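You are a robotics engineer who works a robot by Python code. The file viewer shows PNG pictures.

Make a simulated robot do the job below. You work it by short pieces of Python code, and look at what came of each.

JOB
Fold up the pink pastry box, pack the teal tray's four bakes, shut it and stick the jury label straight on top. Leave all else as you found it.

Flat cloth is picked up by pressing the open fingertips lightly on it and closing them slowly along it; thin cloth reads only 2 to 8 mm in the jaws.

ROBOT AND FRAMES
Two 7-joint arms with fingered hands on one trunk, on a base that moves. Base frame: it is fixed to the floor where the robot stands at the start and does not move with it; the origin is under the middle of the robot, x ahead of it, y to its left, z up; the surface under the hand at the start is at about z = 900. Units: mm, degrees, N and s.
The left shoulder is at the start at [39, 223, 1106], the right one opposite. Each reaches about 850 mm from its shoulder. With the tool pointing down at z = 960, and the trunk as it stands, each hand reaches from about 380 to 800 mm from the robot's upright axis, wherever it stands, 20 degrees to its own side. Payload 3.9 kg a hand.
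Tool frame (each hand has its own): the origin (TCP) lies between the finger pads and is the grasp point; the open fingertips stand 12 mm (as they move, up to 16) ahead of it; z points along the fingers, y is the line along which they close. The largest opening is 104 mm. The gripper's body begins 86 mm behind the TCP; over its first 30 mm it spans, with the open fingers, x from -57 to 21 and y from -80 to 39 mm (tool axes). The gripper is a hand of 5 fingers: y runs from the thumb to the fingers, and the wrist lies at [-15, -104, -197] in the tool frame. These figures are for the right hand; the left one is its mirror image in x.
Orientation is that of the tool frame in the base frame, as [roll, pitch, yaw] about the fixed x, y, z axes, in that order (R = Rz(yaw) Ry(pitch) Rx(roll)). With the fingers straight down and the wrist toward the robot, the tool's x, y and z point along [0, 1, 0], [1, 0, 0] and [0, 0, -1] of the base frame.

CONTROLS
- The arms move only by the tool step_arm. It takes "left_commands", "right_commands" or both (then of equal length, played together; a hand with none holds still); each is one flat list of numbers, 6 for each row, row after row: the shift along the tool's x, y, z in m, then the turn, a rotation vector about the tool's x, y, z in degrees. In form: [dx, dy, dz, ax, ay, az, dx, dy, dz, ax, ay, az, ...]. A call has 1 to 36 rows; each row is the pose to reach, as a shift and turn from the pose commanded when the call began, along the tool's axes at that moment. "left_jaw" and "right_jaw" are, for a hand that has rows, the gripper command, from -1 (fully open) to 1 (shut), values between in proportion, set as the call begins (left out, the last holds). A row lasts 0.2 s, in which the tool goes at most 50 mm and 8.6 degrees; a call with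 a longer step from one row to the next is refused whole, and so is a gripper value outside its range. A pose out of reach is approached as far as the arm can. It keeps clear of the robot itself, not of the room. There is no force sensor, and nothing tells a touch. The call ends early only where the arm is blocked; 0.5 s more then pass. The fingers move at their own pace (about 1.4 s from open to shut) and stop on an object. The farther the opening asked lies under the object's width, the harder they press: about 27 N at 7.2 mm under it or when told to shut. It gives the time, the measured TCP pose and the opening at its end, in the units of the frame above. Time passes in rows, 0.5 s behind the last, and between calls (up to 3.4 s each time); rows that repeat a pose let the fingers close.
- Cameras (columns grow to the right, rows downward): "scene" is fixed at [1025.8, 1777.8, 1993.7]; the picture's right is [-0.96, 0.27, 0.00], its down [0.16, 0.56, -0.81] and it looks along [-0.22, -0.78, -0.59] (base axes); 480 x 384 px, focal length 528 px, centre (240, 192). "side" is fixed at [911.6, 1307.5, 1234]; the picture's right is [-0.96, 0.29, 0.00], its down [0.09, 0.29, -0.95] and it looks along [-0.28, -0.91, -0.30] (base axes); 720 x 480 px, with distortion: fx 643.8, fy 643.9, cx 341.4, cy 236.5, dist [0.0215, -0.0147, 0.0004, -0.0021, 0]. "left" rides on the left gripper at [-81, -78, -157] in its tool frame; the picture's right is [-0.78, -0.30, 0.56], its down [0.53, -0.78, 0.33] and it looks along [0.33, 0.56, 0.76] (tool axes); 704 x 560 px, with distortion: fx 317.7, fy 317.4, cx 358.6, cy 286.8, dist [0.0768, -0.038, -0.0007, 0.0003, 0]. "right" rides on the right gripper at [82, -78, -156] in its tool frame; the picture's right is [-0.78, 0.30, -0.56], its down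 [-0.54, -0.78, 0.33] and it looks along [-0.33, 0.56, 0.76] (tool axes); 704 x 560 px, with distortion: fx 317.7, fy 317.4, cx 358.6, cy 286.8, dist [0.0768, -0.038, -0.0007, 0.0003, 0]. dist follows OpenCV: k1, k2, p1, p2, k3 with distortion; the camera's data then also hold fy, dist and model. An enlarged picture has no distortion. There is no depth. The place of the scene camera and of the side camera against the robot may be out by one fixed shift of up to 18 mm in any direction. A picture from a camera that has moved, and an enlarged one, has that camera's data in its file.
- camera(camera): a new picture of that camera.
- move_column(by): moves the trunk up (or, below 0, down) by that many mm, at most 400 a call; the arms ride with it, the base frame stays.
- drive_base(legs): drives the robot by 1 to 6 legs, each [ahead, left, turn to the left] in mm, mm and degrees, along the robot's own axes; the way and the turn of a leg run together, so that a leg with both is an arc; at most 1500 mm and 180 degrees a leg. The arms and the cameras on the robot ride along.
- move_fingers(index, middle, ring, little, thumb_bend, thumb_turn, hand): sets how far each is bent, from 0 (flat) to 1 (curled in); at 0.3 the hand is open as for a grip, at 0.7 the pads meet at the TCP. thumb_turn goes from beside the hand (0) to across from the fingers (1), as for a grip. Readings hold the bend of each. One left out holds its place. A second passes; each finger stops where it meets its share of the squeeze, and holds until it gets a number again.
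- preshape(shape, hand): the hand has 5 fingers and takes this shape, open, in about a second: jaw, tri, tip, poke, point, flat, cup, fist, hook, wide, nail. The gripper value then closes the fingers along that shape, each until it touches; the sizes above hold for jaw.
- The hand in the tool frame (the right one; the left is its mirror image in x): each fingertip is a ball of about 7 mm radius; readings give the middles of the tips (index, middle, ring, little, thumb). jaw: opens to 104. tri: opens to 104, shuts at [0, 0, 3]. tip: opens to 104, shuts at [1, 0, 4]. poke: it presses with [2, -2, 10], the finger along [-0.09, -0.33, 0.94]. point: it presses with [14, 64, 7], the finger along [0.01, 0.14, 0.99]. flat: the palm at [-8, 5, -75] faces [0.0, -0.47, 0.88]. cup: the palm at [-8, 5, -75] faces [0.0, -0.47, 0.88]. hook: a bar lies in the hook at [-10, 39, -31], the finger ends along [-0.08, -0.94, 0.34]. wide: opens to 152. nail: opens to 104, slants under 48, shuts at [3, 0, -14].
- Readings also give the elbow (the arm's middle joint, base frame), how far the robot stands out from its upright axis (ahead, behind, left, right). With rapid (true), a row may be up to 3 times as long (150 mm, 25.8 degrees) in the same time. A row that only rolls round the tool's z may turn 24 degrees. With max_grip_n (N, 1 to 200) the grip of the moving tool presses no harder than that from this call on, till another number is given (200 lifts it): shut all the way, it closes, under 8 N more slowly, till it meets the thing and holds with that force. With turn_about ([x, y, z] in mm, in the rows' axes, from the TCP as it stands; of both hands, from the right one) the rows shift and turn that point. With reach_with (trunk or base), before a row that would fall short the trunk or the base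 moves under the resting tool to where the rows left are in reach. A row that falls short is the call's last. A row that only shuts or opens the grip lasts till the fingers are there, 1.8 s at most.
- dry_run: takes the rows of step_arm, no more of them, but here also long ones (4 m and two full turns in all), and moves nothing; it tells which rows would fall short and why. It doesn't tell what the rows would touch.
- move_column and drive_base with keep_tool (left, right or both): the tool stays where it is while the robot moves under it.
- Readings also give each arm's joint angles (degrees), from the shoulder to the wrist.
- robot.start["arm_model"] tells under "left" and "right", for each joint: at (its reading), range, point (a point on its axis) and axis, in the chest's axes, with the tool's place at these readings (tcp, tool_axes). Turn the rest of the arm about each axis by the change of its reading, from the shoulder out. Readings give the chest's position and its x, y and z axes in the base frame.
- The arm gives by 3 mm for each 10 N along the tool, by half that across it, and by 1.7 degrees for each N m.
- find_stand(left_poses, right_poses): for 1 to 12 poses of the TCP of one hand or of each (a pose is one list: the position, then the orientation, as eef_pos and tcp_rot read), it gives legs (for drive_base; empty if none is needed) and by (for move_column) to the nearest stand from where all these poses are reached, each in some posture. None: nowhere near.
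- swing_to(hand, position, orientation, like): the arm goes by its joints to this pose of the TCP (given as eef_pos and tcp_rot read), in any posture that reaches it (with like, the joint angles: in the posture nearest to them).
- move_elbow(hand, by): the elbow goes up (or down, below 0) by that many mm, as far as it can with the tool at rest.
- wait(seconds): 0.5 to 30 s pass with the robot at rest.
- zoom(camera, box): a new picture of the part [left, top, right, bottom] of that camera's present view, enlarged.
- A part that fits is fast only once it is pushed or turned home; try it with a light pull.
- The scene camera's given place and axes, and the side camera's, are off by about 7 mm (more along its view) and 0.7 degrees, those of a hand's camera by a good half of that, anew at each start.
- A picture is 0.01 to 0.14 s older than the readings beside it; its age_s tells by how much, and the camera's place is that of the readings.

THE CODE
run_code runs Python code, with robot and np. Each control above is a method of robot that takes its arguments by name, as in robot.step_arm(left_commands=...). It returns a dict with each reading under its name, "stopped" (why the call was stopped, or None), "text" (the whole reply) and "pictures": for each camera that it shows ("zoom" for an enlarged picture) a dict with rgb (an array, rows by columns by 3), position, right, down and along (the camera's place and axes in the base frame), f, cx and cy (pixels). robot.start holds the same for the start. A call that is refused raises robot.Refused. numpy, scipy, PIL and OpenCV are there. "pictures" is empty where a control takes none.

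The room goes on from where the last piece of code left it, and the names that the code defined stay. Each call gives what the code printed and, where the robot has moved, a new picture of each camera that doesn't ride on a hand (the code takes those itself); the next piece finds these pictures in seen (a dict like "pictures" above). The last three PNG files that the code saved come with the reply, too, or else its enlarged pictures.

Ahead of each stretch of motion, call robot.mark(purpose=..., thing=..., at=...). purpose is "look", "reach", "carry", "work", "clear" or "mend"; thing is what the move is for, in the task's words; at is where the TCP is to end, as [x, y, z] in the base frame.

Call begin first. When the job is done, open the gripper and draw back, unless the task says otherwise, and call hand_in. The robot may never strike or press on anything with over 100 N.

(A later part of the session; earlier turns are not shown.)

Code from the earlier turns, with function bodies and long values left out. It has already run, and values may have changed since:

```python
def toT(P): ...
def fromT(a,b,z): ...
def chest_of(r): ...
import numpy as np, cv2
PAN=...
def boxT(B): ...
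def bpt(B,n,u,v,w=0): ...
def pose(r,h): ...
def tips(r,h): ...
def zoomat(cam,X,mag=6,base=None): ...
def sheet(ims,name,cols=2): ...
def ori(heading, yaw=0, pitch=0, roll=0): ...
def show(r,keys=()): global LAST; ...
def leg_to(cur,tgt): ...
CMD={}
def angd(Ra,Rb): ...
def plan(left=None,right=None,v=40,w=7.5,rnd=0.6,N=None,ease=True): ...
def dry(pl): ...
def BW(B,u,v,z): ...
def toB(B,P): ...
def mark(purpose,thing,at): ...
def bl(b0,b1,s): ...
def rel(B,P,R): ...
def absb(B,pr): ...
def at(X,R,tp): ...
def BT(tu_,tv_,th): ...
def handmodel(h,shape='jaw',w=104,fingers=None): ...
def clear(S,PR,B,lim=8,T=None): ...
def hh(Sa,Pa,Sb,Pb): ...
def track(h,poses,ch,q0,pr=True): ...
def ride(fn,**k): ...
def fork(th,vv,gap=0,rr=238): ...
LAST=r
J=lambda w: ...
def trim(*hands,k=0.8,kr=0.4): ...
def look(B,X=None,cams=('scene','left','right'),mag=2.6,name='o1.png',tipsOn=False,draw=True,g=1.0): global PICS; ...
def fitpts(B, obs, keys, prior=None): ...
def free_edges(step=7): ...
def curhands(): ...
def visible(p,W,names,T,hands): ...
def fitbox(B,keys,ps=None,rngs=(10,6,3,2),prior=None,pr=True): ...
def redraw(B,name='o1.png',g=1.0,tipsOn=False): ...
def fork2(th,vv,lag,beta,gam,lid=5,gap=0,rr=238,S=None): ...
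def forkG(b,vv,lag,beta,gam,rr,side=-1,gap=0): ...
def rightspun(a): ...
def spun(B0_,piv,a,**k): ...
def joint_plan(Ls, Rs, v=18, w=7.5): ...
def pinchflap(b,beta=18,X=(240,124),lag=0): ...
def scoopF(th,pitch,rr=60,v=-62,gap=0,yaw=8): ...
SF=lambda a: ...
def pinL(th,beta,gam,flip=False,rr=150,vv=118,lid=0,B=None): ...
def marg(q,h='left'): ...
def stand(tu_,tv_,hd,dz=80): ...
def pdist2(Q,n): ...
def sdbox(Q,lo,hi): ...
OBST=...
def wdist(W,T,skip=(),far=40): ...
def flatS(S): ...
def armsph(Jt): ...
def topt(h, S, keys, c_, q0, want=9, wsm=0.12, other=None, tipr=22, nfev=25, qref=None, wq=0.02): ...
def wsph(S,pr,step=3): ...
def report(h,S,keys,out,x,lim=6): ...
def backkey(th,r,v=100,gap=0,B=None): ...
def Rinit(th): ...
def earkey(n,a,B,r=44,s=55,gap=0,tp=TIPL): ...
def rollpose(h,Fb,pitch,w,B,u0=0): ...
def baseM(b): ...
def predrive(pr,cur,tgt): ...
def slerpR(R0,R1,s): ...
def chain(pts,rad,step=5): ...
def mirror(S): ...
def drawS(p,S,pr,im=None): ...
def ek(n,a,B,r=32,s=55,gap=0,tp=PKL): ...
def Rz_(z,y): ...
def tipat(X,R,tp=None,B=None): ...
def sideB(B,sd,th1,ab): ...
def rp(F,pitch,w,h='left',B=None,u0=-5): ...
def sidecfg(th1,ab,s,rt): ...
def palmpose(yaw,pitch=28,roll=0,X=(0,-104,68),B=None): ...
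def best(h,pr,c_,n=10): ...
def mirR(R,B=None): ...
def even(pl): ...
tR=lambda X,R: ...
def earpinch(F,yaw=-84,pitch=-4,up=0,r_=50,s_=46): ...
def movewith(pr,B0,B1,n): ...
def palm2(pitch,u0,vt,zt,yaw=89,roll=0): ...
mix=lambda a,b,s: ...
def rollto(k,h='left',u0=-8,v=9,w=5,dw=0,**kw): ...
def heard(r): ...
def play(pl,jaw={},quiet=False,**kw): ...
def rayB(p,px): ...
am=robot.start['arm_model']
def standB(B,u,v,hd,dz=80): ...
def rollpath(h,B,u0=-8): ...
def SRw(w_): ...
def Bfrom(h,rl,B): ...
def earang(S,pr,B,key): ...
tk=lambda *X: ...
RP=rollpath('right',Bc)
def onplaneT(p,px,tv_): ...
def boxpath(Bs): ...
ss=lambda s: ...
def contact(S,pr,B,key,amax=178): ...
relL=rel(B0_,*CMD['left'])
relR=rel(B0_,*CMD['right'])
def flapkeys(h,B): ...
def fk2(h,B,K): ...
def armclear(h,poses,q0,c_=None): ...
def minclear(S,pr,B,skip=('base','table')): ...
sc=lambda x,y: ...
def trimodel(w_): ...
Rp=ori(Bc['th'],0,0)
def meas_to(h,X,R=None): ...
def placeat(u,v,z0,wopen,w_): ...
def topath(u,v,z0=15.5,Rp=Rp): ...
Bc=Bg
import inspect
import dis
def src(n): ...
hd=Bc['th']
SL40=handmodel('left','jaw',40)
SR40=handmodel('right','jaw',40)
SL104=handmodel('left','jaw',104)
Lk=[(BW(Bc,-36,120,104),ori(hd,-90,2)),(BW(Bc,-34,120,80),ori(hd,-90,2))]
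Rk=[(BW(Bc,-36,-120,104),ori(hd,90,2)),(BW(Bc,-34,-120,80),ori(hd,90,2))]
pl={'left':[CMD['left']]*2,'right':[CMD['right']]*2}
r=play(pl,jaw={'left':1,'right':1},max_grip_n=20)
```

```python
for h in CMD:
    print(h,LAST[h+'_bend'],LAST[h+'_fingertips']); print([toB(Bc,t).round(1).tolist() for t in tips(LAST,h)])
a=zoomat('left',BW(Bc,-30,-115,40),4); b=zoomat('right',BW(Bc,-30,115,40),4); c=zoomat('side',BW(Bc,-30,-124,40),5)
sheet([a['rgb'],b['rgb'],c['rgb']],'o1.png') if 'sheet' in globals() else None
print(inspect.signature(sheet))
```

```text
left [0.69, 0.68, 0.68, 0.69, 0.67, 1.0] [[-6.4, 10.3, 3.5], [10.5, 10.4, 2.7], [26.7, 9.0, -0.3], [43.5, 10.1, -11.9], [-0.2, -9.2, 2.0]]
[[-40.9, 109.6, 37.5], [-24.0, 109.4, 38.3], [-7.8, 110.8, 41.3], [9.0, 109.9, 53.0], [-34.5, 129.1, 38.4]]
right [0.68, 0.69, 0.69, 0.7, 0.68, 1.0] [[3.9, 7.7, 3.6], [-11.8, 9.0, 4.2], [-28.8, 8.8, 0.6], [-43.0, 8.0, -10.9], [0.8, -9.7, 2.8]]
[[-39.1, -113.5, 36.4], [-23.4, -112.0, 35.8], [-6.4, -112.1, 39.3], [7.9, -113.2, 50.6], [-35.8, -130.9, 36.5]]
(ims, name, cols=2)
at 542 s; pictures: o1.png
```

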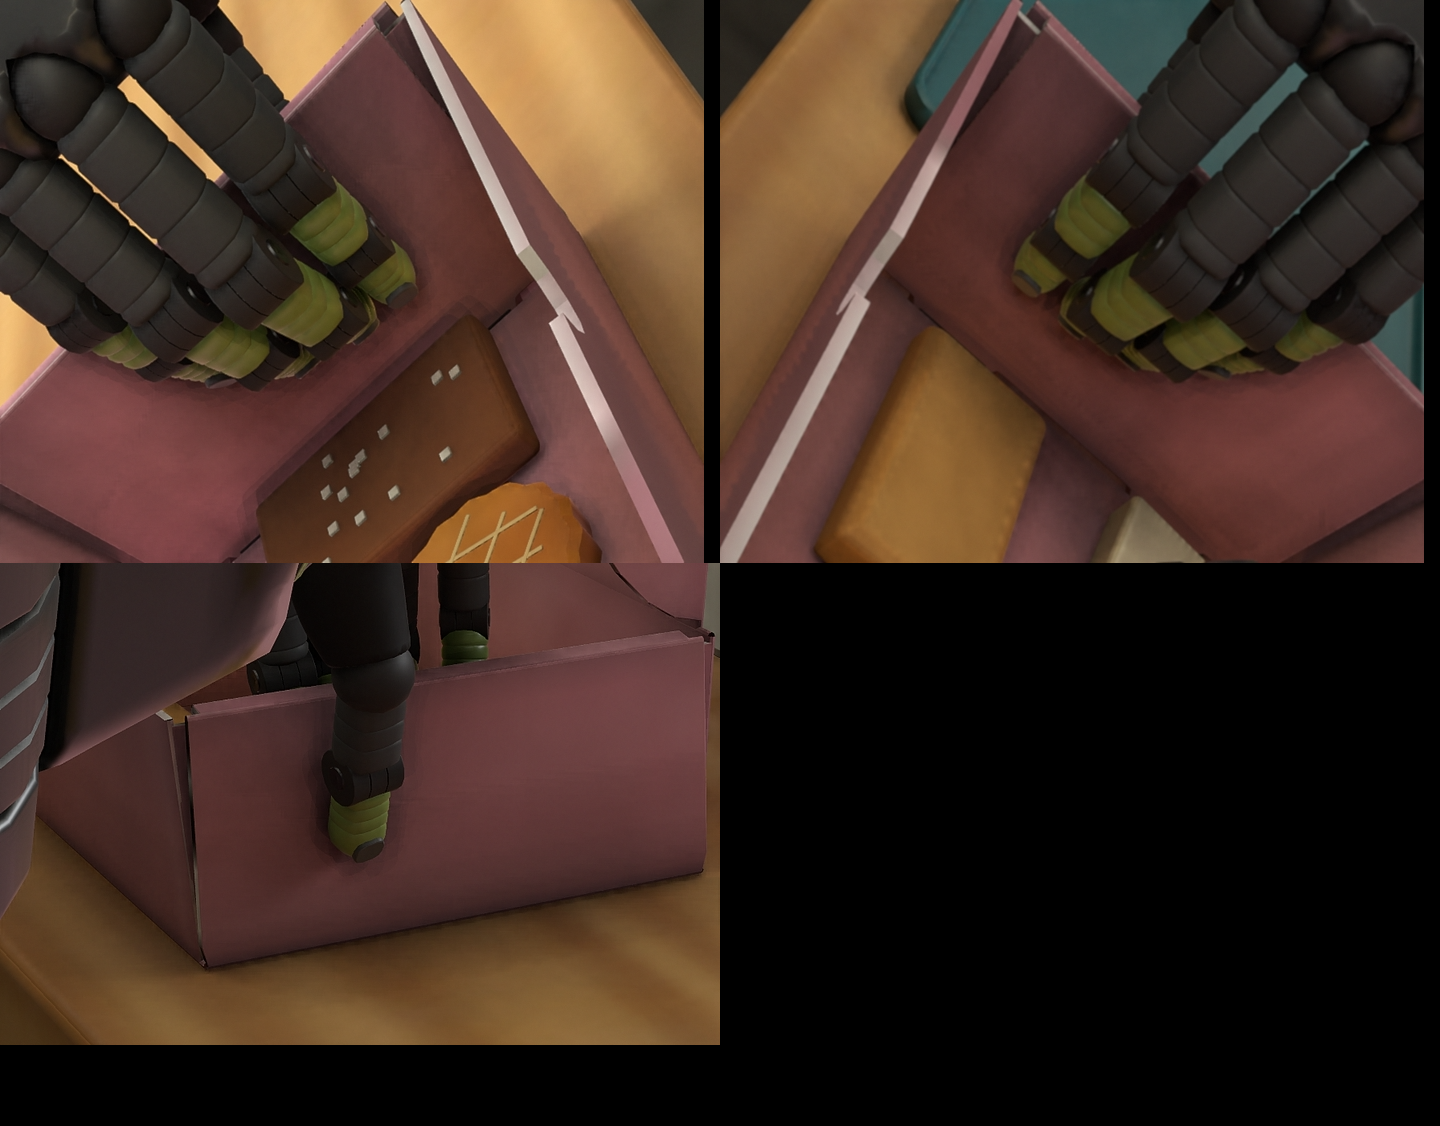

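```python
relL=rel(Bc,*CMD['left']); relR=rel(Bc,*CMD['right'])
relLm=rel(Bc,*pose(LAST,'left')); relRm=rel(Bc,*pose(LAST,'right'))
b0={k:Bc[k] for k in('x','y','z','th')}; b1=dict(b0,z=965.)
pl=boxpath([bl(b0,b1,ss(s)) for s in np.linspace(0,1,7)[1:]])
mark('carry','pink pastry box',pl['right'][-1][0])
r=play(pl)
Bh=dict(Bc,**b1)
look(Bh,cams=('scene','left','right','side'))
```

```text
t 544.0 stopped: None | base [1203.4, 334.7, -167.1] chest [1221.1, 340.6, 1189.0]
left T [ 858.3   14.1 1006. ] rot [178.4, 0.2, -167.4] w 7.4 jaw q [87, 42, -82, 111, 104, -60, -25] elbT [ 973. -365. 1167.]
right T [ 856.8  254.6 1004.8] rot [177.7, -0.4, 14.0] w 2.4 jaw q [64, 59, -52, 109, 109, -79, -45] elbT [1059.  550. 1116.]
>> left joints allow a turn about the tool's z of: [160.0, -170.0]
>> right joints allow a turn about the tool's z of: [190.0, -150.0]
left rows 6 meas-cmd T [ 1.1 -0.2 -1. ] ang 0.72
right rows 6 meas-cmd T [ 1.  -1.4 -1.1] ang 0.97
at 544 s; pictures: scene, side, o1.png
```

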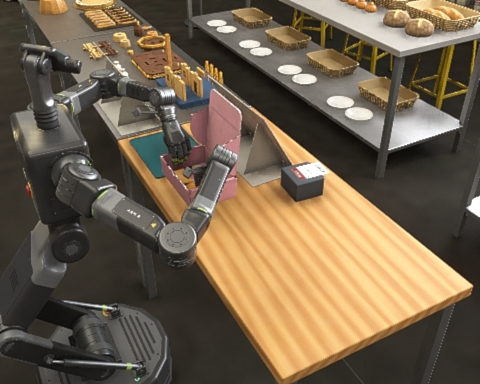

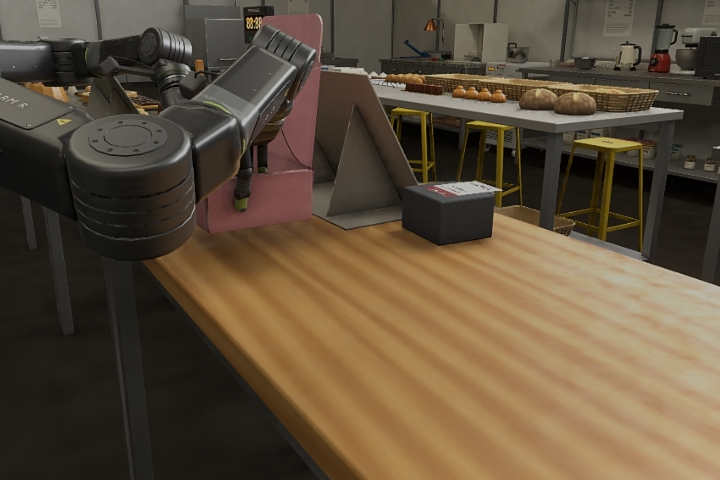

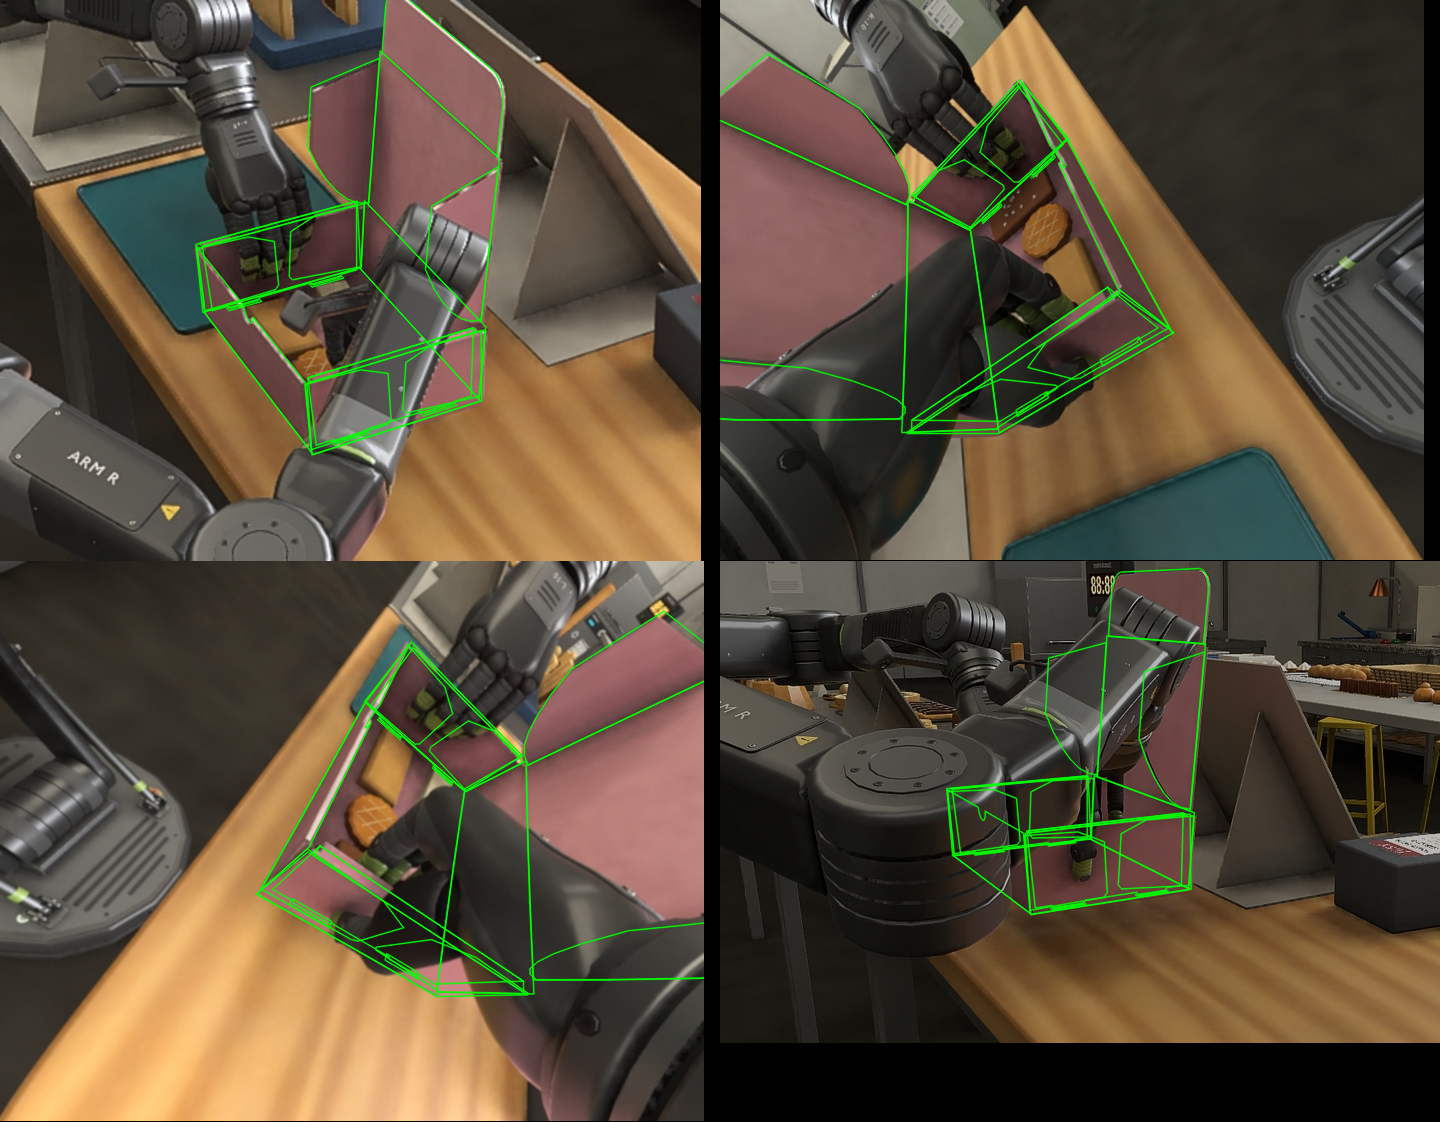

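```python
ang={k:v for k,v in Bc.items() if k not in('x','y','z','th')}
Bn=dict(ang,**BT(450,590,13.))
print([ (k,PAN[k][:2],np.round(PAN[k][3],1).tolist()) for k in('F','B','lid','tuck')])
SR70=handmodel('right','jaw',70); SL15=handmodel('left','jaw',15)
for k in('index','middle','ring','thumb'): print(k,SR70[k][[0,len(SR70[k])//3,2*len(SR70[k])//3,-1]].round(1).tolist())
for k in('index','middle','ring','thumb'): print(k,SL15[k][-1].round(1).tolist())
print(SR70.keys())
TH=np.array([0,-43.,2.8]); FI=np.array([-2.5,42,4.3]); FL=np.array([2.5,15,4.])
def lidpt(al,s,off,Bd=90):
    h=np.array([79.4+73.8*np.cos(np.radians(Bd)),1.15+73.8*np.sin(np.radians(Bd))]); a=np.radians(al)
    return h+s*np.array([-np.cos(a),np.sin(a)])+off*np.array([np.sin(a),np.cos(a)])
def tuckpt(al,psi,d,off,Bd=90):
    c=lidpt(al,154,0,Bd); p=np.radians(psi)
    return c+d*np.array([-np.cos(p),-np.sin(p)])+off*np.array([-np.sin(p),np.cos(p)])
def Bst(B,al,psi=None,Bd=90):
    return dict(B,B=Bd,lid=180-Bd-al,tuck=0 if psi is None else psi+al)
print(toB(Bn,bpt(Bst(Bn,20,70),'tuck',307.2,0)),lidpt(20,154,0),toB(Bn,bpt(Bst(Bn,20,70),'tuck',373.2,0)),tuckpt(20,70,66,0))
def RP(B,uz,tp,pitch,v=65,yaw=0): return at(BW(B,uz[0],v,uz[1]),ori(B['th'],yaw,pitch),tp)
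keysR=[(RP(Bn,lidpt(97,198,14,84.4),FI,15),Bst(Bn,97,None,84.4))]
for al,p in((80,14),(60,12),(40,8),(20,2),(3,-5)): keysR.append((RP(Bn,lidpt(al,198,8.2),FI,p),Bst(Bn,al)))
keysR.append((RP(Bn,tuckpt(1,-1,53,8.2),TH,0),Bst(Bn,1)))
for al,psi,p in((1.5,20,18),(3,45,30),(6,64,37),(9,70,37),(16,73,34),(27,76,30),(22,78,21)): keysR.append((RP(Bn,tuckpt(al,psi,50,8.2),TH,p),Bst(Bn,al,psi)))
keysR.append((RP(Bn,lidpt(0,105,8.2),FI,0),Bst(Bn,0,87)))
for pr,b in keysR: print(toB(Bn,pr[0]).round(),{k:v for k,v in clear(SR70,pr,b,12).items()})
for yaw,p in((-90,60),(-90,45),(-75,55),(-60,55)):
    L=at(BW(Bn,22,123.5,83),ori(13,yaw,p),FL)
    print(yaw,p,[minclear(SL15,L,b,skip=('base','table','TL','OL','IL','BeL','FeL')) for _,b in keysR[:7:1]], min(hh(SL15,L,SR70,pr)[0] for pr,_ in keysR))
    for st in((-500,20),(-470,0),(-530,0),(-500,-60)):
        c_=standB(Bn,*st,0); print('   ',st,best('left',L,c_))
```

```text
[('F', ('base', (-79.3634, 0.0)), [[-79.4, 120.0], [-152.2, 120.0], [-152.2, 11.1], [-146.8, 9.6], [-142.8, 5.5], [-141.3, 0.0], [-142.8, -5.5], [-146.8, -9.6], [-152.2, -11.1], [-152.2, -120.0], [-79.4, -120.0]]), ('B', ('base', (79.3634, 0.0)), [[79.4, 120.0], [153.2, 120.0], [153.2, -120.0], [79.4, -120.0]]), ('lid', ('B', (153.20149999999998, 0.0)), [[153.2, 111.5], [307.4, 111.5], [307.4, -111.5], [153.2, -111.5]]), ('tuck', ('lid', (307.4076, 0.0)), [[307.4, 107.5], [352.6, 107.5], [360.7, 105.9], [367.7, 101.3], [372.1, 94.4], [373.7, 86.4], [373.7, -86.4], [372.1, -94.4], [367.7, -101.3], [360.7, -105.9], [352.6, -107.5], [307.4, -107.5]])]
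index [[6.0, 31.0, -81.0, 9.5], [6.0, 33.4, -50.7, 9.2], [6.0, 37.1, -19.8, 8.6], [6.0, 42.3, 6.9, 7.3]]
middle [[-11.0, 37.0, -82.0, 9.5], [-11.0, 47.5, -52.1, 9.2], [-11.0, 50.8, -21.0, 8.6], [-11.0, 42.3, 6.0, 7.3]]
ring [[-27.0, 27.0, -81.0, 9.5], [-27.7, 38.1, -52.8, 9.2], [-28.0, 44.4, -22.0, 8.6], [-28.0, 42.3, 5.3, 7.3]]
thumb [[0.0, -32.0, -88.0, 14.0], [0.0, -35.3, -51.8, 11.0], [0.0, -38.3, -21.5, 9.7], [0.0, -42.3, 5.4, 7.8]]
index [-6.0, 14.8, 6.2, 7.3]
middle [11.0, 14.8, 3.3, 7.3]
ring [28.0, 14.8, 5.8, 7.3]
thumb [-0.0, -14.8, 4.4, 7.8]
dict_keys(['index', 'middle', 'ring', 'little', 'thumb', 'palm', 'wrist', 'cam'])
Traceback (most recent call last):
  File "code244", line 17, in <module>
    print(toB(Bn,bpt(Bst(Bn,20,70),'tuck',307.2,0)),lidpt(20,154,0),toB(Bn,bpt(Bst(Bn,20,70),'tuck',373.2,0)),tuckpt(20,70,66,0))
                 ~~~^^^^^^^^^^^^^^^^^^^^^^^^^^^^^^
ValueError: setting an array element with a sequence. The requested array has an inhomogeneous shape after 1 dimensions. The detected shape was (3,) + inhomogeneous part.
at 544 s; pictures: none, as the robot has not moved
```

```python
TH=np.array([0,-42.3,5.]); FI=np.array([-2.5,42.3,6.]); FL=np.array([2.5,14.8,5.])
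b=Bst(Bn,20,70); Rp,t=boxT(b)['tuck']; print(toB(Bn,Rp@np.array([307.4,0,0])+t),lidpt(20,154,0),toB(Bn,Rp@np.array([373.7,0,0])+t),tuckpt(20,70,66,0))
def RP(B,uz,tp,pitch,v=65,yaw=0): return at(BW(B,uz[0],v,uz[1]),ori(B['th'],yaw,pitch),tp)
keysR=[(RP(Bn,lidpt(97,198,14,84.4),FI,15),Bst(Bn,97,None,84.4))]
for al,p in((80,14),(60,12),(40,8),(20,2),(3,-5)): keysR.append((RP(Bn,lidpt(al,198,8.5),FI,p),Bst(Bn,al)))
keysR.append((RP(Bn,tuckpt(1,-1,53,9),TH,0),Bst(Bn,1)))
for al,psi,p in((1.5,20,18),(3,45,30),(6,64,37),(9,70,37),(16,73,34),(27,76,30),(22,78,21)): keysR.append((RP(Bn,tuckpt(al,psi,50,9),TH,p),Bst(Bn,al,psi)))
keysR.append((RP(Bn,lidpt(0,105,8.5),FI,0),Bst(Bn,0,87)))
for pr,b in keysR: print(toB(Bn,pr[0]).round(),{k:v for k,v in clear(SR70,pr,b,8).items()})
for yaw,p in((-90,60),(-90,45),(-75,55),(-60,55)):
    L=at(BW(Bn,22,123.5,83),ori(13,yaw,p),FL)
    print(yaw,p,[minclear(SL15,L,b,skip=('base','table','TL','OL','IL','BeL','FeL')) for _,b in keysR[:7:1]], min(hh(SL15,L,SR70,pr)[0] for pr,_ in keysR))
    for st in((-500,20),(-470,0),(-530,0),(-500,-60)):
        c_=standB(Bn,*st,0); print('   ',st,best('left',L,c_))
```

```text
Traceback (most recent call last):
  File "code245", line 2, in <module>
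    b=Bst(Bn,20,70); Rp,t=boxT(b)['tuck']; print(toB(Bn,Rp@np.array([307.4,0,0])+t),lidpt(20,154,0),toB(Bn,Rp@np.array([373.7,0,0])+t),tuckpt(20,70,66,0))
                          ~~~~^^^
ValueError: setting an array element with a sequence. The requested array has an inhomogeneous shape after 1 dimensions. The detected shape was (3,) + inhomogeneous part.
at 544 s; pictures: none, as the robot has not moved
```

```python
import types
def names(c):
    s=set(c.co_names)
    for k in c.co_consts:
        if isinstance(k,types.CodeType): s|=names(k)
    return s
for n,f in list(globals().items()):
    if isinstance(f,types.FunctionType):
        u=names(f.__code__)&{'TH','FI','FL','ang','RP','Bn','Bst','src','hd','Lk','Rk','b0','b1','Bh','a','b','c','names','lidpt','tuckpt'}
        if u: print(n,u)
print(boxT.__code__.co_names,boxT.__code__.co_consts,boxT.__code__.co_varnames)
dis.dis(boxT)
```

```text
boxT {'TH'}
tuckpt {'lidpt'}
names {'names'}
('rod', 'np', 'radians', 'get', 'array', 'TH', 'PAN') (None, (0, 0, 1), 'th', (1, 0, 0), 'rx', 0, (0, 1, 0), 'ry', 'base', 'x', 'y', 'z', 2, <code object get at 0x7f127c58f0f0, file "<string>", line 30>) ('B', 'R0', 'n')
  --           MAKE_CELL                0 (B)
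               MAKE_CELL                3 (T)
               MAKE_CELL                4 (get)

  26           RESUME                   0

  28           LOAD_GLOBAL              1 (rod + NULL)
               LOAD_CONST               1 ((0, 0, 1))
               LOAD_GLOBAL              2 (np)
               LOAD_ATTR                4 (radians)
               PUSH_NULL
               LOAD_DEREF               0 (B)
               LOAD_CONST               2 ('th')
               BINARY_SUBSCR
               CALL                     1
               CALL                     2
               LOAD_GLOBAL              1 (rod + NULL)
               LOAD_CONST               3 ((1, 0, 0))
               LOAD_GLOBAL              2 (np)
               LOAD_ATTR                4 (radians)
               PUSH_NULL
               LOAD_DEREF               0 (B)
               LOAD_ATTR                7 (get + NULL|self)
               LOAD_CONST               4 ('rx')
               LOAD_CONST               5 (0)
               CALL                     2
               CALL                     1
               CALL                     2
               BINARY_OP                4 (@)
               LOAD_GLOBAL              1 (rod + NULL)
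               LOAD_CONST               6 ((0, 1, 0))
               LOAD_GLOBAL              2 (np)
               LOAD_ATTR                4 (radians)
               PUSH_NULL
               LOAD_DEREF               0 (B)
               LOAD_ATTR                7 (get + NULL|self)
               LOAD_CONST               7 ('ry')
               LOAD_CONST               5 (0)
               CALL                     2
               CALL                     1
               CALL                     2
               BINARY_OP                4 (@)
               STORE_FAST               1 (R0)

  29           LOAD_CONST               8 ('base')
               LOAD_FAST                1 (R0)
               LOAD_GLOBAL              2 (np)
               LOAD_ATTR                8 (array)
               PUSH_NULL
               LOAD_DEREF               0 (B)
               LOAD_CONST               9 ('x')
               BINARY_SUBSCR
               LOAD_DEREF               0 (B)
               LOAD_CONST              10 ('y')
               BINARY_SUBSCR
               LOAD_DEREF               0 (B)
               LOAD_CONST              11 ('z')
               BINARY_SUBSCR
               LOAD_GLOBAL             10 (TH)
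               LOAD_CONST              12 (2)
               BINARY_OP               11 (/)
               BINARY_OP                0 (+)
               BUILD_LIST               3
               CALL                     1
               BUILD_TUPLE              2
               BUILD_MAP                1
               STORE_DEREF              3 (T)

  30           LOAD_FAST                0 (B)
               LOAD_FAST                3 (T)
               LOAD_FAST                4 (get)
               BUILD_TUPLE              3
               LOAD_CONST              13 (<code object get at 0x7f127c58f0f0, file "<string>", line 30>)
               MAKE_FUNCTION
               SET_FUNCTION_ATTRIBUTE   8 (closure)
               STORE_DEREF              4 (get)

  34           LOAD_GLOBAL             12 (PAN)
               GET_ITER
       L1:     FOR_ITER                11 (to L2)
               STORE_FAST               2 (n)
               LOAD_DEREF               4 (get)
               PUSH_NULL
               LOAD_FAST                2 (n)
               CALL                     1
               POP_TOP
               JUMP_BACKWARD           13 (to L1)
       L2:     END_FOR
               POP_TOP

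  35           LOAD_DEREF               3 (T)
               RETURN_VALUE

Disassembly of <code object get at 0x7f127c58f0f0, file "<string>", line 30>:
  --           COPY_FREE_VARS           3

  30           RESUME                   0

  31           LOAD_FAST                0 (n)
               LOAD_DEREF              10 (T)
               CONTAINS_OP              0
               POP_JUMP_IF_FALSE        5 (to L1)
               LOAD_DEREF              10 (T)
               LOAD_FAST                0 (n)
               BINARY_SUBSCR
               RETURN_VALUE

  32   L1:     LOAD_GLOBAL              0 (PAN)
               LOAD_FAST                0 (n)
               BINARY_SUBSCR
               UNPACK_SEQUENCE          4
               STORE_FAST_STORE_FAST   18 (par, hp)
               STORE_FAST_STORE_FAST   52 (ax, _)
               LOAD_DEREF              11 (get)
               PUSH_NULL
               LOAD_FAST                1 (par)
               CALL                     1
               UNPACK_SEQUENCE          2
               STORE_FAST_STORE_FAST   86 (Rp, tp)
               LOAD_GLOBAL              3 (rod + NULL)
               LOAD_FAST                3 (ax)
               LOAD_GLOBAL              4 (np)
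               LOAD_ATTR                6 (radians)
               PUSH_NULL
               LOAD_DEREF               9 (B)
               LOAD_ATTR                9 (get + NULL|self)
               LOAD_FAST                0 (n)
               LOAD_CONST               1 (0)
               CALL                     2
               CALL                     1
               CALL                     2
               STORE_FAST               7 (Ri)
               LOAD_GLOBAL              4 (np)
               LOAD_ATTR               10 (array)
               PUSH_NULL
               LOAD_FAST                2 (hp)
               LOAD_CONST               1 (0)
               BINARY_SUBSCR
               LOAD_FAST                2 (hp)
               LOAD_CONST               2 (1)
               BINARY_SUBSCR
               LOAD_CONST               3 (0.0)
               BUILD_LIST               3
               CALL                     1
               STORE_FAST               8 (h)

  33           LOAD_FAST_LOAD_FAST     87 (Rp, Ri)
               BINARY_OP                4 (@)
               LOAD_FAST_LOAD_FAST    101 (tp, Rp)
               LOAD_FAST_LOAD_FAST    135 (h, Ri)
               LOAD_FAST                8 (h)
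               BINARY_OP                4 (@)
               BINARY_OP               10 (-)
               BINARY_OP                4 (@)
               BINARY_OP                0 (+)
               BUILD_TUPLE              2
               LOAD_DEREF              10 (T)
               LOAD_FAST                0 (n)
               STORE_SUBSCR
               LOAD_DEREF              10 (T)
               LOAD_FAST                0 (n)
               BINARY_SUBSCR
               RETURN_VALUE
at 544 s; pictures: none, as the robot has not moved
```

```python
TH=2.3
tTh=np.array([0,-42.3,5.]); tFi=np.array([-2.5,42.3,6.]); tFl=np.array([2.5,14.8,5.])
b=Bst(Bn,20,70); Rp,t=boxT(b)['tuck']; print(toB(Bn,Rp@np.array([307.4,0,0])+t),lidpt(20,154,0),toB(Bn,Rp@np.array([373.7,0,0])+t),tuckpt(20,70,66,0))
def RP(B,uz,tp,pitch,v=65,yaw=0): return at(BW(B,uz[0],v,uz[1]),ori(B['th'],yaw,pitch),tp)
keysR=[(RP(Bn,lidpt(97,198,14,84.4),tFi,15),Bst(Bn,97,None,84.4))]
for al,p in((80,14),(60,12),(40,8),(20,2),(3,-5)): keysR.append((RP(Bn,lidpt(al,198,8.5),tFi,p),Bst(Bn,al)))
keysR.append((RP(Bn,tuckpt(1,-1,53,9),tTh,0),Bst(Bn,1)))
for al,psi,p in((1.5,20,18),(3,45,30),(6,64,37),(9,70,37),(16,73,34),(27,76,30),(22,78,21)): keysR.append((RP(Bn,tuckpt(al,psi,50,9),tTh,p),Bst(Bn,al,psi)))
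keysR.append((RP(Bn,lidpt(0,105,8.5),tFi,0),Bst(Bn,0,87)))
for pr,b in keysR: print(toB(Bn,pr[0]).round(),{k:v for k,v in clear(SR70,pr,b,8).items()})
for yaw,p in((-90,60),(-90,45),(-75,55),(-60,55)):
    L=at(BW(Bn,22,123.5,83),ori(13,yaw,p),tFl)
    print(yaw,p,[minclear(SL15,L,b,skip=('base','table','TL','OL','IL','BeL','FeL')) for _,b in keysR[:7:1]], min(hh(SL15,L,SR70,pr)[0] for pr,_ in keysR))
    for st in((-500,20),(-470,0),(-530,0),(-500,-60)):
        c_=standB(Bn,*st,0); print('   ',st,best('left',L,c_))
```

```text
[-65.5   0.  127.7] [-65.3 127.6] [-88.2   0.   65.4] [-87.9  65.6]
[ 82.  67. 264.] {'index/tuck': -9.6, 'middle/tuck': 3.0, 'ring/tuck': -3.1, 'little/tuck': -8.3}
[ 11.  68. 267.] {'index/tuck': -7.2, 'middle/tuck': -0.3, 'ring/tuck': -0.6, 'little/tuck': -5.3}
[-55.  67. 248.] {'index/tuck': -0.6, 'middle/tuck': -0.3, 'ring/tuck': -0.1, 'little/tuck': 3.2}
[-110.   67.  209.] {'index/tuck': -0.9, 'middle/tuck': -0.3, 'ring/tuck': 0.2}
[-146.   67.  155.] {'index/tuck': -1.2, 'middle/tuck': -0.3, 'ring/tuck': 0.3}
[-159.   67.  103.] {'index/tuck': -1.3, 'middle/tuck': -0.4, 'ring/tuck': 0.4}
[-85.  65.  93.] {'index/lid': -0.3, 'middle/lid': 0.6, 'ring/lid': 1.4, 'thumb/tuck': -0.8}
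[-86.  65.  88.] {'index/lid': 7.6, 'thumb/tuck': -0.9}
[-82.  65.  79.] {'index/lid': 4.5, 'middle/lid': 5.2, 'ring/lid': 5.9, 'thumb/tuck': -0.9}
[-73.  65.  80.] {'index/lid': 3.5, 'middle/lid': 4.2, 'ring/lid': 4.7, 'thumb/tuck': -0.9}
[-67.  65.  85.] {'index/lid': 3.3, 'middle/lid': 3.9, 'ring/lid': 4.5, 'thumb/tuck': -0.9}
[-60.  65. 100.] {'thumb/F': 1.6, 'index/lid': 4.9, 'middle/lid': 5.5, 'ring/lid': 6.0, 'thumb/tuck': -0.9}
[-45.  65. 124.] {'thumb/tuck': -0.9}
[-45.  65. 105.] {'thumb/F': 2.0, 'index/lid': -3.4, 'middle/lid': -2.7, 'ring/lid': -2.1, 'thumb/tuck': -0.8}
[-68.  68.  89.] {'index/lid': -1.3, 'middle/lid': -0.4, 'ring/lid': 0.4}
-90 60 [('ring/lfL', 8.3), ('ring/lfL', 0.5), ('index/lfL', -0.9), ('index/lfL', -0.8), ('index/lfL', 0.9), ('index/lid', 2.9), ('index/lid', 3.8)] 48.0
    (-500, 20) [(24, [41, 17, -5, 66, 115, -91, -79]), (18, [41, 12, 5, 66, 106, -97, -76])]
    (-470, 0) [(24, [35, 21, -3, 74, 118, -91, -76]), (21, [35, 18, 1, 74, 114, -94, -75])]
    (-530, 0) [(20, [48, 18, -7, 54, 116, -95, -84]), (20, [48, 18, -6, 54, 116, -95, -84])]
    (-500, -60) [(19, [44, 29, -11, 58, 127, -96, -84]), (14, [44, 23, 1, 58, 116, -101, -81])]
-90 45 [('ring/lfL', 5.2), ('ring/lfL', 0.6), ('index/lfL', -0.6), ('index/lfL', -0.6), ('index/lfL', 1.1), ('index/lid', 3.0), ('index/lid', 3.9)] 48.2
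    (-500, 20) [(32, [46, 28, -21, 74, 116, -83, -73]), (28, [44, 24, -13, 74, 109, -87, -71])]
    (-470, 0) [(24, [38, 24, -7, 81, 108, -91, -68]), (20, [38, 20, -1, 81, 103, -95, -67])]
    (-530, 0) [(29, [53, 28, -24, 62, 119, -86, -78]), (25, [51, 24, -16, 62, 111, -90, -76])]
    (-500, -60) [(22, [47, 33, -15, 66, 118, -93, -77]), (18, [46, 28, -7, 66, 111, -97, -75])]
-75 55 [('ring/lfL', 13.4), ('middle/lfL', 5.5), ('index/lfL', -2.7), ('index/lfL', -2.9), ('index/lfL', -1.2), ('index/lid', 0.9), ('index/lid', 2.0)] 46.5
    (-500, 20) [(49, [31, 28, -12, 87, -63, 66, 107]), (47, [31, 28, -13, 87, 117, -65, -73])]
    (-470, 0) [(46, [25, 28, -5, 93, -65, 69, 110]), (45, [25, 31, -9, 93, 119, -66, -72])]
    (-530, 0) [(46, [37, 29, -14, 77, -60, 69, 103]), (45, [37, 28, -14, 77, 119, -69, -76])]
    (-500, -60) [(40, [31, 35, -8, 80, 124, -74, -77]), (37, [31, 31, -3, 80, -61, 78, 105])]
-60 55 [('middle/lfL', 18.8), ('middle/lfL', 7.4), ('index/lfL', -4.5), ('index/lfL', -4.8), ('index/lfL', -3.1), ('index/lid', -0.8), ('index/lid', 0.5)] 45.3
    (-500, 20) [(42, [20, 27, -8, 102, -76, 50, 116]), (42, [22, 32, -13, 102, 110, -44, -66])]
    (-470, 0) [(37, [14, 26, 0, 107, -77, 55, 117]), (37, [15, 34, -8, 107, 111, -46, -66])]
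    (-530, 0) [(50, [26, 29, -9, 94, -71, 51, 112]), (50, [26, 31, -13, 94, 113, -48, -69])]
    (-500, -60) [(49, [19, 29, 3, 95, -70, 62, 112]), (46, [19, 36, -3, 96, 118, -55, -72])]
at 544 s; pictures: none, as the robot has not moved
```

```python
for st in((-500,20),(-470,50),(-500,80)):
    c_=standB(Bn,*st,0,dz=80); print('STAND',st,toT(BW(Bn,*st,0)).round())
    pr0=absb(Bn,relR); pl0=absb(Bn,relL)
    seq=[pr0,(BW(Bn,-40,-120,110),ori(13,90,2)),(BW(Bn,-60,-20,240),ori(13,45,10)),(BW(Bn,30,60,325),ori(13,5,15))]+[k[0] for k in keysR]
    track('right',seq,c_,LAST['right_joint angles'])
    print(' left')
    track('left',[pl0,(BW(Bn,-34,122,105),ori(13,-90,2)),at(BW(Bn,22,124,83),ori(13,-80,50),tFl)],c_,LAST['left_joint angles'])
    for p in(50,65,80):
        print(' label',p,best('right',(fromT(405,264,976),ori(13,-5,p)),c_),best('right',(BW(Bn,-40,0,100),ori(13,0,p)),c_))
```

```text
, -55, 100, 102, -81, -40] err 0.0 margin 34 elb [ 217.  164. 1101.] wr [ 425.  359. 1203.]
[90, 37, -57, 120, 74, -80, 35] err 0.0 margin 24 elb [ 260.  200. 1171.] wr [ 304.  462. 1316.]
[108, 10, -68, 93, 52, -100, 68] err 0.0 margin 15 elb [ 306.  347. 1264.] wr [ 330.  622. 1388.]
[103, 7, -74, 86, 45, -94, 70] err 0.0 margin 21 elb [ 313.  363. 1233.] wr [ 380.  643. 1328.]
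[104, 8, -72, 99, 48, -104, 78] err 0.0 margin 11 elb [ 312.  355. 1236.] wr [ 312.  643. 1333.]
[107, 9, -75, 111, 56, -108, 91] err 0.0 margin 7 elb [ 308.  352. 1255.] wr [ 252.  643. 1319.]
[106, 8, -78, 119, 62, -111, 102] err 0.0 margin 4 elb [ 310.  359. 1251.] wr [ 210.  643. 1289.]
[101, 6, -81, 123, 63, -111, 109] err 0.0 margin 4 elb [ 315.  367. 1217.] wr [ 192.  643. 1249.]
[95, 7, -85, 123, 62, -108, 110] err 0.0 margin 7 elb [ 317.  363. 1181.] wr [ 204.  643. 1209.]
[95, 11, -89, 115, 53, -100, 100] err 0.0 margin 15 elb [ 314.  342. 1181.] wr [ 260.  640. 1190.]
[96, 8, -99, 123, 35, -106, 111] err 0.0 margin 9 elb [ 316.  361. 1183.] wr [ 204.  640. 1143.]
[96, 4, -108, 124, 22, -112, 118] err 0.0 margin 3 elb [ 317.  383. 1179.] wr [ 179.  640. 1098.]
[103, -2, -118, 123, 23, -112, 129] err 0.0 margin 3 elb [ 315.  412. 1216.] wr [ 175.  640. 1074.]
[103, -1, -118, 123, 23, -111, 128] err 0.0 margin 4 elb [ 315.  408. 1220.] wr [ 180.  640. 1079.]
[106, 2, -114, 123, 27, -107, 125] err 0.0 margin 8 elb [ 314.  394. 1234.] wr [ 194.  640. 1105.]
[109, 5, -109, 121, 33, -101, 119] err 0.0 margin 14 elb [ 310.  374. 1253.] wr [ 216.  640. 1142.]
[107, 7, -106, 118, 39, -96, 115] err 0.0 margin 19 elb [ 311.  361. 1244.] wr [ 237.  640. 1152.]
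[105, 10, -98, 112, 60, -89, 104] err 0.0 margin 26 elb [ 311.  345. 1234.] wr [ 278.  643. 1187.]
 left
[83, 45, -81, 98, 107, -61, -45] err 0.0 margin 46 elb [ 230. 1048. 1134.] wr [ 432.  822. 1135.]
[89, 45, -78, 98, 111, -67, -41] err 0.0 margin 46 elb [ 233. 1049. 1161.] wr [ 431.  823. 1198.]
[52, 48, -53, 83, 150, -53, -89] err 0.0 margin 14 elb [ 166. 1063. 1037.] wr [ 444.  944. 1022.]
 label 50 [(9, [-12, 19, 18, 135, 15, -34, 10]), (8, [7, -15, 39, 135, -139, 56, 136])] [(16, [7, -4, -42, 128, -53, -58, 35]), (16, [35, 17, -66, 128, -45, -86, 60])]
 label 65 [(17, [-17, 17, 15, 127, -12, -7, 33]), (13, [-4, -10, 33, 127, -109, 31, 115])] [(21, [2, 1, -42, 123, -77, -42, 59]), (9, [-9, -14, -32, 123, -80, -22, 51])]
 label 80 [(27, [-18, 43, -7, 117, 73, 43, -43]), (27, [-18, 35, 0, 117, -116, -35, 142])] [(31, [14, 15, -56, 113, -97, -57, 88]), (30, [5, 7, -46, 113, -107, -44, 92])]
STAND (-470, 50) [-20. 640. 900.]
[63, 52, -55, 104, 101, -74, -47] err 0.0 margin 40 elb [ 204.  165. 1079.] wr [ 432.  357. 1134.]
[70, 53, -53, 106, 105, -80, -41] err 0.0 margin 35 elb [ 215.  164. 1104.] wr [ 425.  359. 1203.]
[90, 44, -54, 127, 78, -80, 36] err 0.0 margin 17 elb [ 266.  199. 1171.] wr [ 304.  462. 1316.]
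[109, 15, -67, 103, 56, -103, 71] err 0.0 margin 12 elb [ 330.  345. 1266.] wr [ 330.  622. 1388.]
[103, 13, -73, 96, 47, -97, 73] err 0.0 margin 18 elb [ 339.  358. 1233.] wr [ 380.  643. 1328.]
[104, 14, -71, 109, 52, -108, 82] err 0.0 margin 7 elb [ 338.  356. 1239.] wr [ 312.  643. 1333.]
[108, 13, -74, 120, 60, -112, 95] err 0.0 margin 3 elb [ 334.  357. 1258.] wr [ 252.  643. 1319.]
[110, 12, -79, 128, 67, -111, 108] err 0.0 margin 4 elb [ 333.  367. 1268.] wr [ 210.  643. 1289.]
[104, 10, -82, 132, 68, -111, 116] err 0.0 margin 4 elb [ 342.  379. 1236.] wr [ 192.  643. 1249.]
[98, 11, -86, 132, 66, -108, 117] err 0.0 margin 7 elb [ 345.  374. 1198.] wr [ 204.  643. 1209.]
[98, 15, -91, 124, 56, -100, 106] err 0.0 margin 15 elb [ 340.  348. 1196.] wr [ 260.  640. 1190.]
[99, 10, -102, 132, 37, -109, 118] err 0.0 margin 6 elb [ 345.  377. 1197.] wr [ 204.  640. 1143.]
[108, 0, -118, 133, 33, -111, 136] err 0.1 margin 4 elb [ 341.  432. 1248.] wr [ 179.  640. 1098.]
[114, -8, -127, 132, 34, -111, 147] err 0.0 margin 4 elb [ 329.  474. 1275.] wr [ 175.  640. 1074.]
[115, -7, -126, 131, 34, -110, 146] err 0.0 margin 5 elb [ 329.  469. 1280.] wr [ 180.  640. 1079.]
[118, -3, -123, 131, 36, -105, 142] err 0.0 margin 10 elb [ 325.  448. 1299.] wr [ 194.  640. 1105.]
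[122, 2, -119, 130, 41, -97, 135] err 0.0 margin 14 elb [ 317.  418. 1322.] wr [ 216.  640. 1142.]
[121, 6, -117, 128, 46, -89, 130] err 0.0 margin 16 elb [ 320.  399. 1316.] wr [ 237.  640. 1152.]
[119, 11, -111, 121, 66, -78, 115] err 0.0 margin 23 elb [ 320.  368. 1308.] wr [ 278.  643. 1187.]
 left
[83, 44, -82, 105, 103, -58, -36] err 0.0 margin 39 elb [ 263. 1074. 1134.] wr [ 432.  822. 1136.]
[89, 44, -79, 106, 107, -63, -33] err 0.0 margin 38 elb [ 267. 1075. 1162.] wr [ 431.  823. 1198.]
[49, 49, -52, 93, 147, -46, -87] err 0.0 margin 17 elb [ 183. 1098. 1030.] wr [ 444.  944. 1022.]
 label 50 [(8, [-19, 22, 26, 136, 26, -29, 6]), (8, [5, -12, 47, 136, -130, 59, 135])] [(8, [0, -1, -41, 136, -52, -56, 32]), (8, [1, 0, -41, 136, -52, -57, 33])]
 label 65 [(16, [-24, 20, 22, 128, -4, -2, 31]), (14, [-7, -9, 40, 128, -101, 35, 113])] [(14, [-5, 4, -40, 130, -77, -39, 59]), (11, [57, 28, -101, 130, 123, 104, -94])]
 label 80 [(26, [-27, 50, -2, 118, 73, 49, -37]), (24, [-14, 1, 29, 118, -36, 26, 53])] [(24, [-8, 4, -37, 120, -119, -34, 100]), (24, [-9, 3, -36, 120, -121, -33, 101])]
STAND (-500, 80) [-50. 670. 900.]
[64, 52, -54, 95, 103, -78, -54] err 0.0 margin 37 elb [ 179.  198. 1082.] wr [ 432.  357. 1134.]
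[71, 52, -52, 98, 107, -84, -48] err 0.0 margin 31 elb [ 188.  196. 1107.] wr [ 425.  359. 1203.]
[88, 48, -53, 122, 80, -77, 27] err 0.0 margin 22 elb [ 220.  213. 1166.] wr [ 304.  462. 1316.]
[107, 20, -66, 100, 55, -99, 65] err 0.0 margin 16 elb [ 296.  352. 1255.] wr [ 330.  622. 1388.]
[102, 17, -72, 94, 46, -94, 68] err 0.0 margin 21 elb [ 306.  368. 1224.] wr [ 380.  643. 1328.]
[102, 18, -70, 107, 50, -104, 76] err 0.0 margin 11 elb [ 303.  359. 1228.] wr [ 312.  643. 1333.]
[106, 20, -73, 119, 58, -108, 89] err 0.0 margin 7 elb [ 298.  352. 1247.] wr [ 252.  643. 1319.]
[105, 19, -76, 128, 63, -110, 100] err 0.0 margin 5 elb [ 300.  357. 1244.] wr [ 210.  643. 1289.]
[100, 18, -79, 133, 64, -111, 107] err 0.0 margin 4 elb [ 306.  364. 1212.] wr [ 192.  643. 1249.]
[94, 19, -83, 132, 62, -107, 107] err 0.0 margin 8 elb [ 306.  359. 1177.] wr [ 204.  643. 1209.]
[93, 22, -87, 123, 53, -99, 97] err 0.0 margin 16 elb [ 300.  340. 1174.] wr [ 260.  640. 1190.]
[93, 19, -97, 132, 31, -106, 107] err 0.0 margin 9 elb [ 304.  355. 1169.] wr [ 204.  640. 1143.]
[92, 16, -108, 134, 15, -112, 113] err 0.0 margin 3 elb [ 308.  373. 1160.] wr [ 179.  640. 1098.]
[103, 9, -121, 132, 16, -112, 128] err 0.0 margin 3 elb [ 314.  410. 1215.] wr [ 175.  640. 1074.]
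[104, 10, -121, 132, 17, -111, 127] err 0.0 margin 4 elb [ 313.  407. 1220.] wr [ 180.  640. 1079.]
[106, 12, -117, 132, 22, -106, 124] err 0.0 margin 9 elb [ 309.  392. 1235.] wr [ 194.  640. 1105.]
[110, 16, -112, 130, 29, -100, 119] err 0.0 margin 14 elb [ 301.  372. 1256.] wr [ 216.  640. 1142.]
[109, 18, -109, 127, 37, -93, 115] err 0.0 margin 17 elb [ 300.  361. 1251.] wr [ 237.  640. 1152.]
[108, 21, -102, 120, 59, -85, 103] err 0.0 margin 24 elb [ 296.  346. 1248.] wr [ 278.  643. 1187.]
 left
[84, 37, -82, 96, 103, -58, -37] err 0.0 margin 48 elb [ 259. 1070. 1132.] wr [ 432.  822. 1136.]
[90, 37, -80, 97, 107, -64, -34] err 0.0 margin 47 elb [ 262. 1072. 1162.] wr [ 431.  823. 1198.]
[51, 41, -51, 86, 141, -47, -83] err 0.0 margin 23 elb [ 181. 1095. 1016.] wr [ 444.  944. 1022.]
 label 50 [(16, [-14, 27, 26, 128, 30, -28, 5]), (16, [10, -6, 46, 128, -131, 58, 136])] [(9, [3, 0, -32, 135, -41, -53, 28]), (9, [3, 0, -32, 135, -41, -53, 28])]
 label 65 [(22, [-19, 25, 22, 122, 0, -2, 32]), (20, [-1, -3, 41, 122, -102, 35, 115])] [(15, [-5, 2, -30, 129, -68, -31, 53]), (7, [73, 31, -113, 129, 133, 108, -80])]
 label 80 [(32, [-22, 53, -3, 112, 75, 48, -32]), (29, [-9, 6, 30, 112, -34, 25, 54])] [(25, [7, 21, -46, 119, -98, -50, 94]), (25, [-2, 10, -34, 119, -110, -35, 99])]
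at 544 s; pictures: none, as the robot has not moved
```

```python
def closeKeys(B,v=65,yaw=0):
    K=[(RP(B,lidpt(97,200,16,84.4),tFi,8,v,yaw),Bst(B,97,None,84.4))]
    for al,p in((80,8),(60,8),(40,5),(20,0),(3,-5)): K.append((RP(B,lidpt(al,200,8.5),tFi,p,v,yaw),Bst(B,al)))
    K.append((RP(B,tuckpt(1,-1,53,9),tTh,0,v,yaw),Bst(B,1)))
    for al,psi,p in((1.5,20,18),(3,45,30),(6,64,37),(16,73,34),(27,76,30),(22,78,23)): K.append((RP(B,tuckpt(al,psi,50,9),tTh,p,v,yaw),Bst(B,al,psi)))
    K.append((RP(B,lidpt(0,105,8.5),tFi,0,v,yaw),Bst(B,0,87)))
    return K
rgR=np.array(am['right']['range']); rgL=np.array(am['left']['range']); print(rgR.tolist())
def marg(h,seq,c_,q0):
    o=track(h,seq,c_,q0,pr=False); rg=rgR if h=='right' else rgL
    return [int(min(np.minimum(q-rg[:,0],rg[:,1]-q))) if np.max(e)<2 else -1 for q,e,_ in o]
import time
t0=time.time()
for st,yaw in(((-600,20,0),0),((-650,40,0),0),((-600,100,0),0),((-580,40,0),20),((-560,180,-20),0),((-600,200,-20),0),((-560,160,-15),12)):
    c_=standB(Bn,*st,dz=80)
    seq=[absb(Bn,relR),(BW(Bn,-40,-120,110),ori(13,90,2)),(BW(Bn,-60,-20,240),ori(13,45,10)),(BW(Bn,30,60,325),ori(13,yaw+5,10))]+[k[0] for k in closeKeys(Bn,65,yaw)]
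    print(st,yaw,marg('right',seq,c_,LAST['right_joint angles']),marg('left',[absb(Bn,relL),(BW(Bn,-34,122,105),ori(13,-90,2)),at(BW(Bn,22,124,83),ori(13,-80,50),tFl)],c_,LAST['left_joint angles']),round(time.time()-t0))
```

```text
[[-66.0, 170.0], [-23.0, 147.0], [-147.0, 147.0], [2.0, 144.0], [-164.0, 164.0], [-115.0, 115.0], [-172.0, 172.0]]
(-600, 20, 0) 0 [33, 29, 41, 25, 17, 23, 15, 10, 8, 10, 20, 19, 18, 17, 20, 22, 24, 24] [45, 40, 19] 0
(-650, 40, 0) 0 [29, 25, 43, 22, 5, 24, 22, 16, 15, 16, 27, 27, 27, 27, 29, 31, 33, 30] [41, 36, 5] 0
(-600, 100, 0) 0 [29, 24, 41, 26, 31, 23, 15, 10, 9, 12, 21, 22, 21, 21, 23, 25, 27, 25] [44, 44, 25] 1
(-580, 40, 0) 20 [34, 28, 39, 34, 31, 31, 26, 21, 20, 21, 30, 27, 23, 24, 25, 29, 32, 36] [48, 43, 20] 1
(-560, 180, -20) 0 [20, 16, 42, 26, 17, 28, 27, 23, 22, 23, 32, 28, 24, 25, 27, 30, 34, 35] [48, 47, 18] 1
(-600, 200, -20) 0 [12, 12, 50, 24, 9, 27, 36, 41, 35, 35, 37, 36, 32, 32, 35, 38, 38, 34] [58, 52, 22] 1
(-560, 160, -15) 12 [23, 18, 42, 32, 25, 35, 30, 27, 24, 24, 35, 25, 21, 22, 24, 27, 30, 40] [52, 51, 21] 1
at 544 s; pictures: none, as the robot has not moved
```

```python
Bn=dict(ang,**BT(530,545,13.))
c_=stand(-70,645,0,dz=80)
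K=closeKeys(Bn,78,0); K2=closeKeys(Bn,60,20)
seq=[absb(Bn,relR),(BW(Bn,-40,-120,110),ori(13,90,2)),(BW(Bn,-60,-20,240),ori(13,45,10)),(BW(Bn,30,60,325),ori(13,20,10))]+[k[0] for k in K2[:6]]+[k[0] for k in K[6:]]
print(marg('right',seq,c_,LAST['right_joint angles'])); print(armclear('right',seq,LAST['right_joint angles'],c_)); print(OBST)
for p in(45,55,65,80):
    print(' label',p,best('right',(fromT(405,264,976),ori(13,-5,p)),c_),best('right',(BW(Bn,-40,0,100),ori(13,0,p)),c_))
cur=LAST['robot x, y, heading']
def TS(tu_,tv_,h_): c=fromT(tu_,tv_,0); return [c[0],c[1],h_+13]
way=[TS(1330,800,-180),TS(630,1500,-90),TS(-70,800,0),TS(-70,645,0)]
legs=[]; c0=cur
for w_ in way: legs.append(leg_to(c0,w_)); c0=w_
print(np.round(legs,1))
```

```text
[29, 24, 41, 33, 37, 33, 29, 25, 24, 23, 21, 21, 20, 20, 22, 24, 26, 24]
[[69, 87, 719], [67, 135, 725], [127, 200, 763], [178, 239, 838], [184, 218, 849], [151, 213, 814], [134, 205, 793], [128, 194, 784], [128, 176, 782], [131, 158, 784], [152, 139, 819], [148, 133, 813], [150, 124, 815], [151, 121, 816], [148, 130, 813], [146, 142, 812], [147, 140, 813], [154, 144, 822]]
[((310, -385, 855), (950, 880, 900)), ((325, 815, 0), (375, 865, 860)), ((885, 815, 0), (935, 865, 860)), ((400, -255, 900), (630, 160, 1170)), ((385, 205, 900), (540, 325, 980)), ((725, -860, 900), (925, -425, 1150))]
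 label 45 [(14, [-4, 21, 23, 130, 27, -43, 1]), (14, [14, -8, 41, 130, 37, -63, -38])] [(24, [23, 6, -27, 120, -25, -60, 30]), (24, [74, 38, -90, 120, -14, -82, 92])]
 label 55 [(17, [-12, 26, 19, 127, 15, -22, 16]), (13, [8, -10, 41, 127, -129, 50, 131])] [(23, [14, 0, -22, 119, -34, -41, 29]), (22, [97, 30, -125, 119, -17, -93, 120])]
 label 65 [(22, [-14, 23, 18, 122, -6, -5, 33]), (19, [0, -4, 35, 122, -108, 31, 117])] [(23, [10, 0, -21, 115, -53, -26, 47]), (16, [91, 29, -125, 115, -30, -99, 120])]
 label 80 [(32, [-15, 48, -6, 112, 75, 44, -37]), (26, [-6, 3, 27, 112, -41, 24, 55])] [(30, [11, 7, -26, 105, -107, -28, 105]), (24, [9, 1, -21, 105, 62, 22, -69])]
[[  -81.5  -744.7     0.1]
 [   -0.  -1099.6    90. ]
 [   -0.  -1099.6    90. ]
 [   -0.   -155.      0. ]]
at 544 s; pictures: none, as the robot has not moved
```

```python
mark('carry','pink pastry box',absb(Bn,relR)[0]+[0,0,65])
r=ride(robot.drive_base,legs=legs[:2])
print(r['text'][:300])
cur=LAST['robot x, y, heading']; print(toT([cur[0],cur[1],0]),cur[2]-13)
Bh=dict(Bc,**Bfrom('left',relL,Bc)); print({k:round(Bh[k],1) for k in('x','y','z','th')})
look(Bh,cams=('left','right'))
```

```text
t 554.2 stopped: None | base [275.9, 1618.0, -77.6] chest [276.1, 1639.0, 1188.5]
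left T [ 677.3 1124.8 1006. ] rot [178.4, 0.1, -77.9] w 6.8 jaw q [87, 42, -82, 111, 104, -60, -25] elbT [1060. 1237. 1170.]
right T [ 436.3 1126.6 1006.5] rot [177.7, -0.2, 103.5] w 2.4 jaw q [64, 59, -52, 109, 109, -79, -45] elbT [ 141. 1336. 1115.]
>> cut short: leg 2
t: 554.2
left_eef_pos: [406.9, 1248.3, 1006.0]
left_tcp_rot: [178.4, 0.1, -77.9]
left_width: 6.8
left_shape: jaw
left_bend: [0.69, 0.69, 0.68, 0.69, 0.68, 1.0]
left_fingertips: [[-6.7, 9.3, 3.9], [10.5, 10.4, 2.7], [28.2, 10.9, -0.5], [42.7, 9.8, -12.0], [-0.2, -9.2, 2.0]]
left_joint angles: [87.2, 
[ 632.8 1514.5    0. ] -90.6
{'x': np.float64(296.4), 'y': np.float64(1190.4), 'z': 900.0, 'th': np.float64(-77.9)}
at 554 s; pictures: scene, side, o1.png
```

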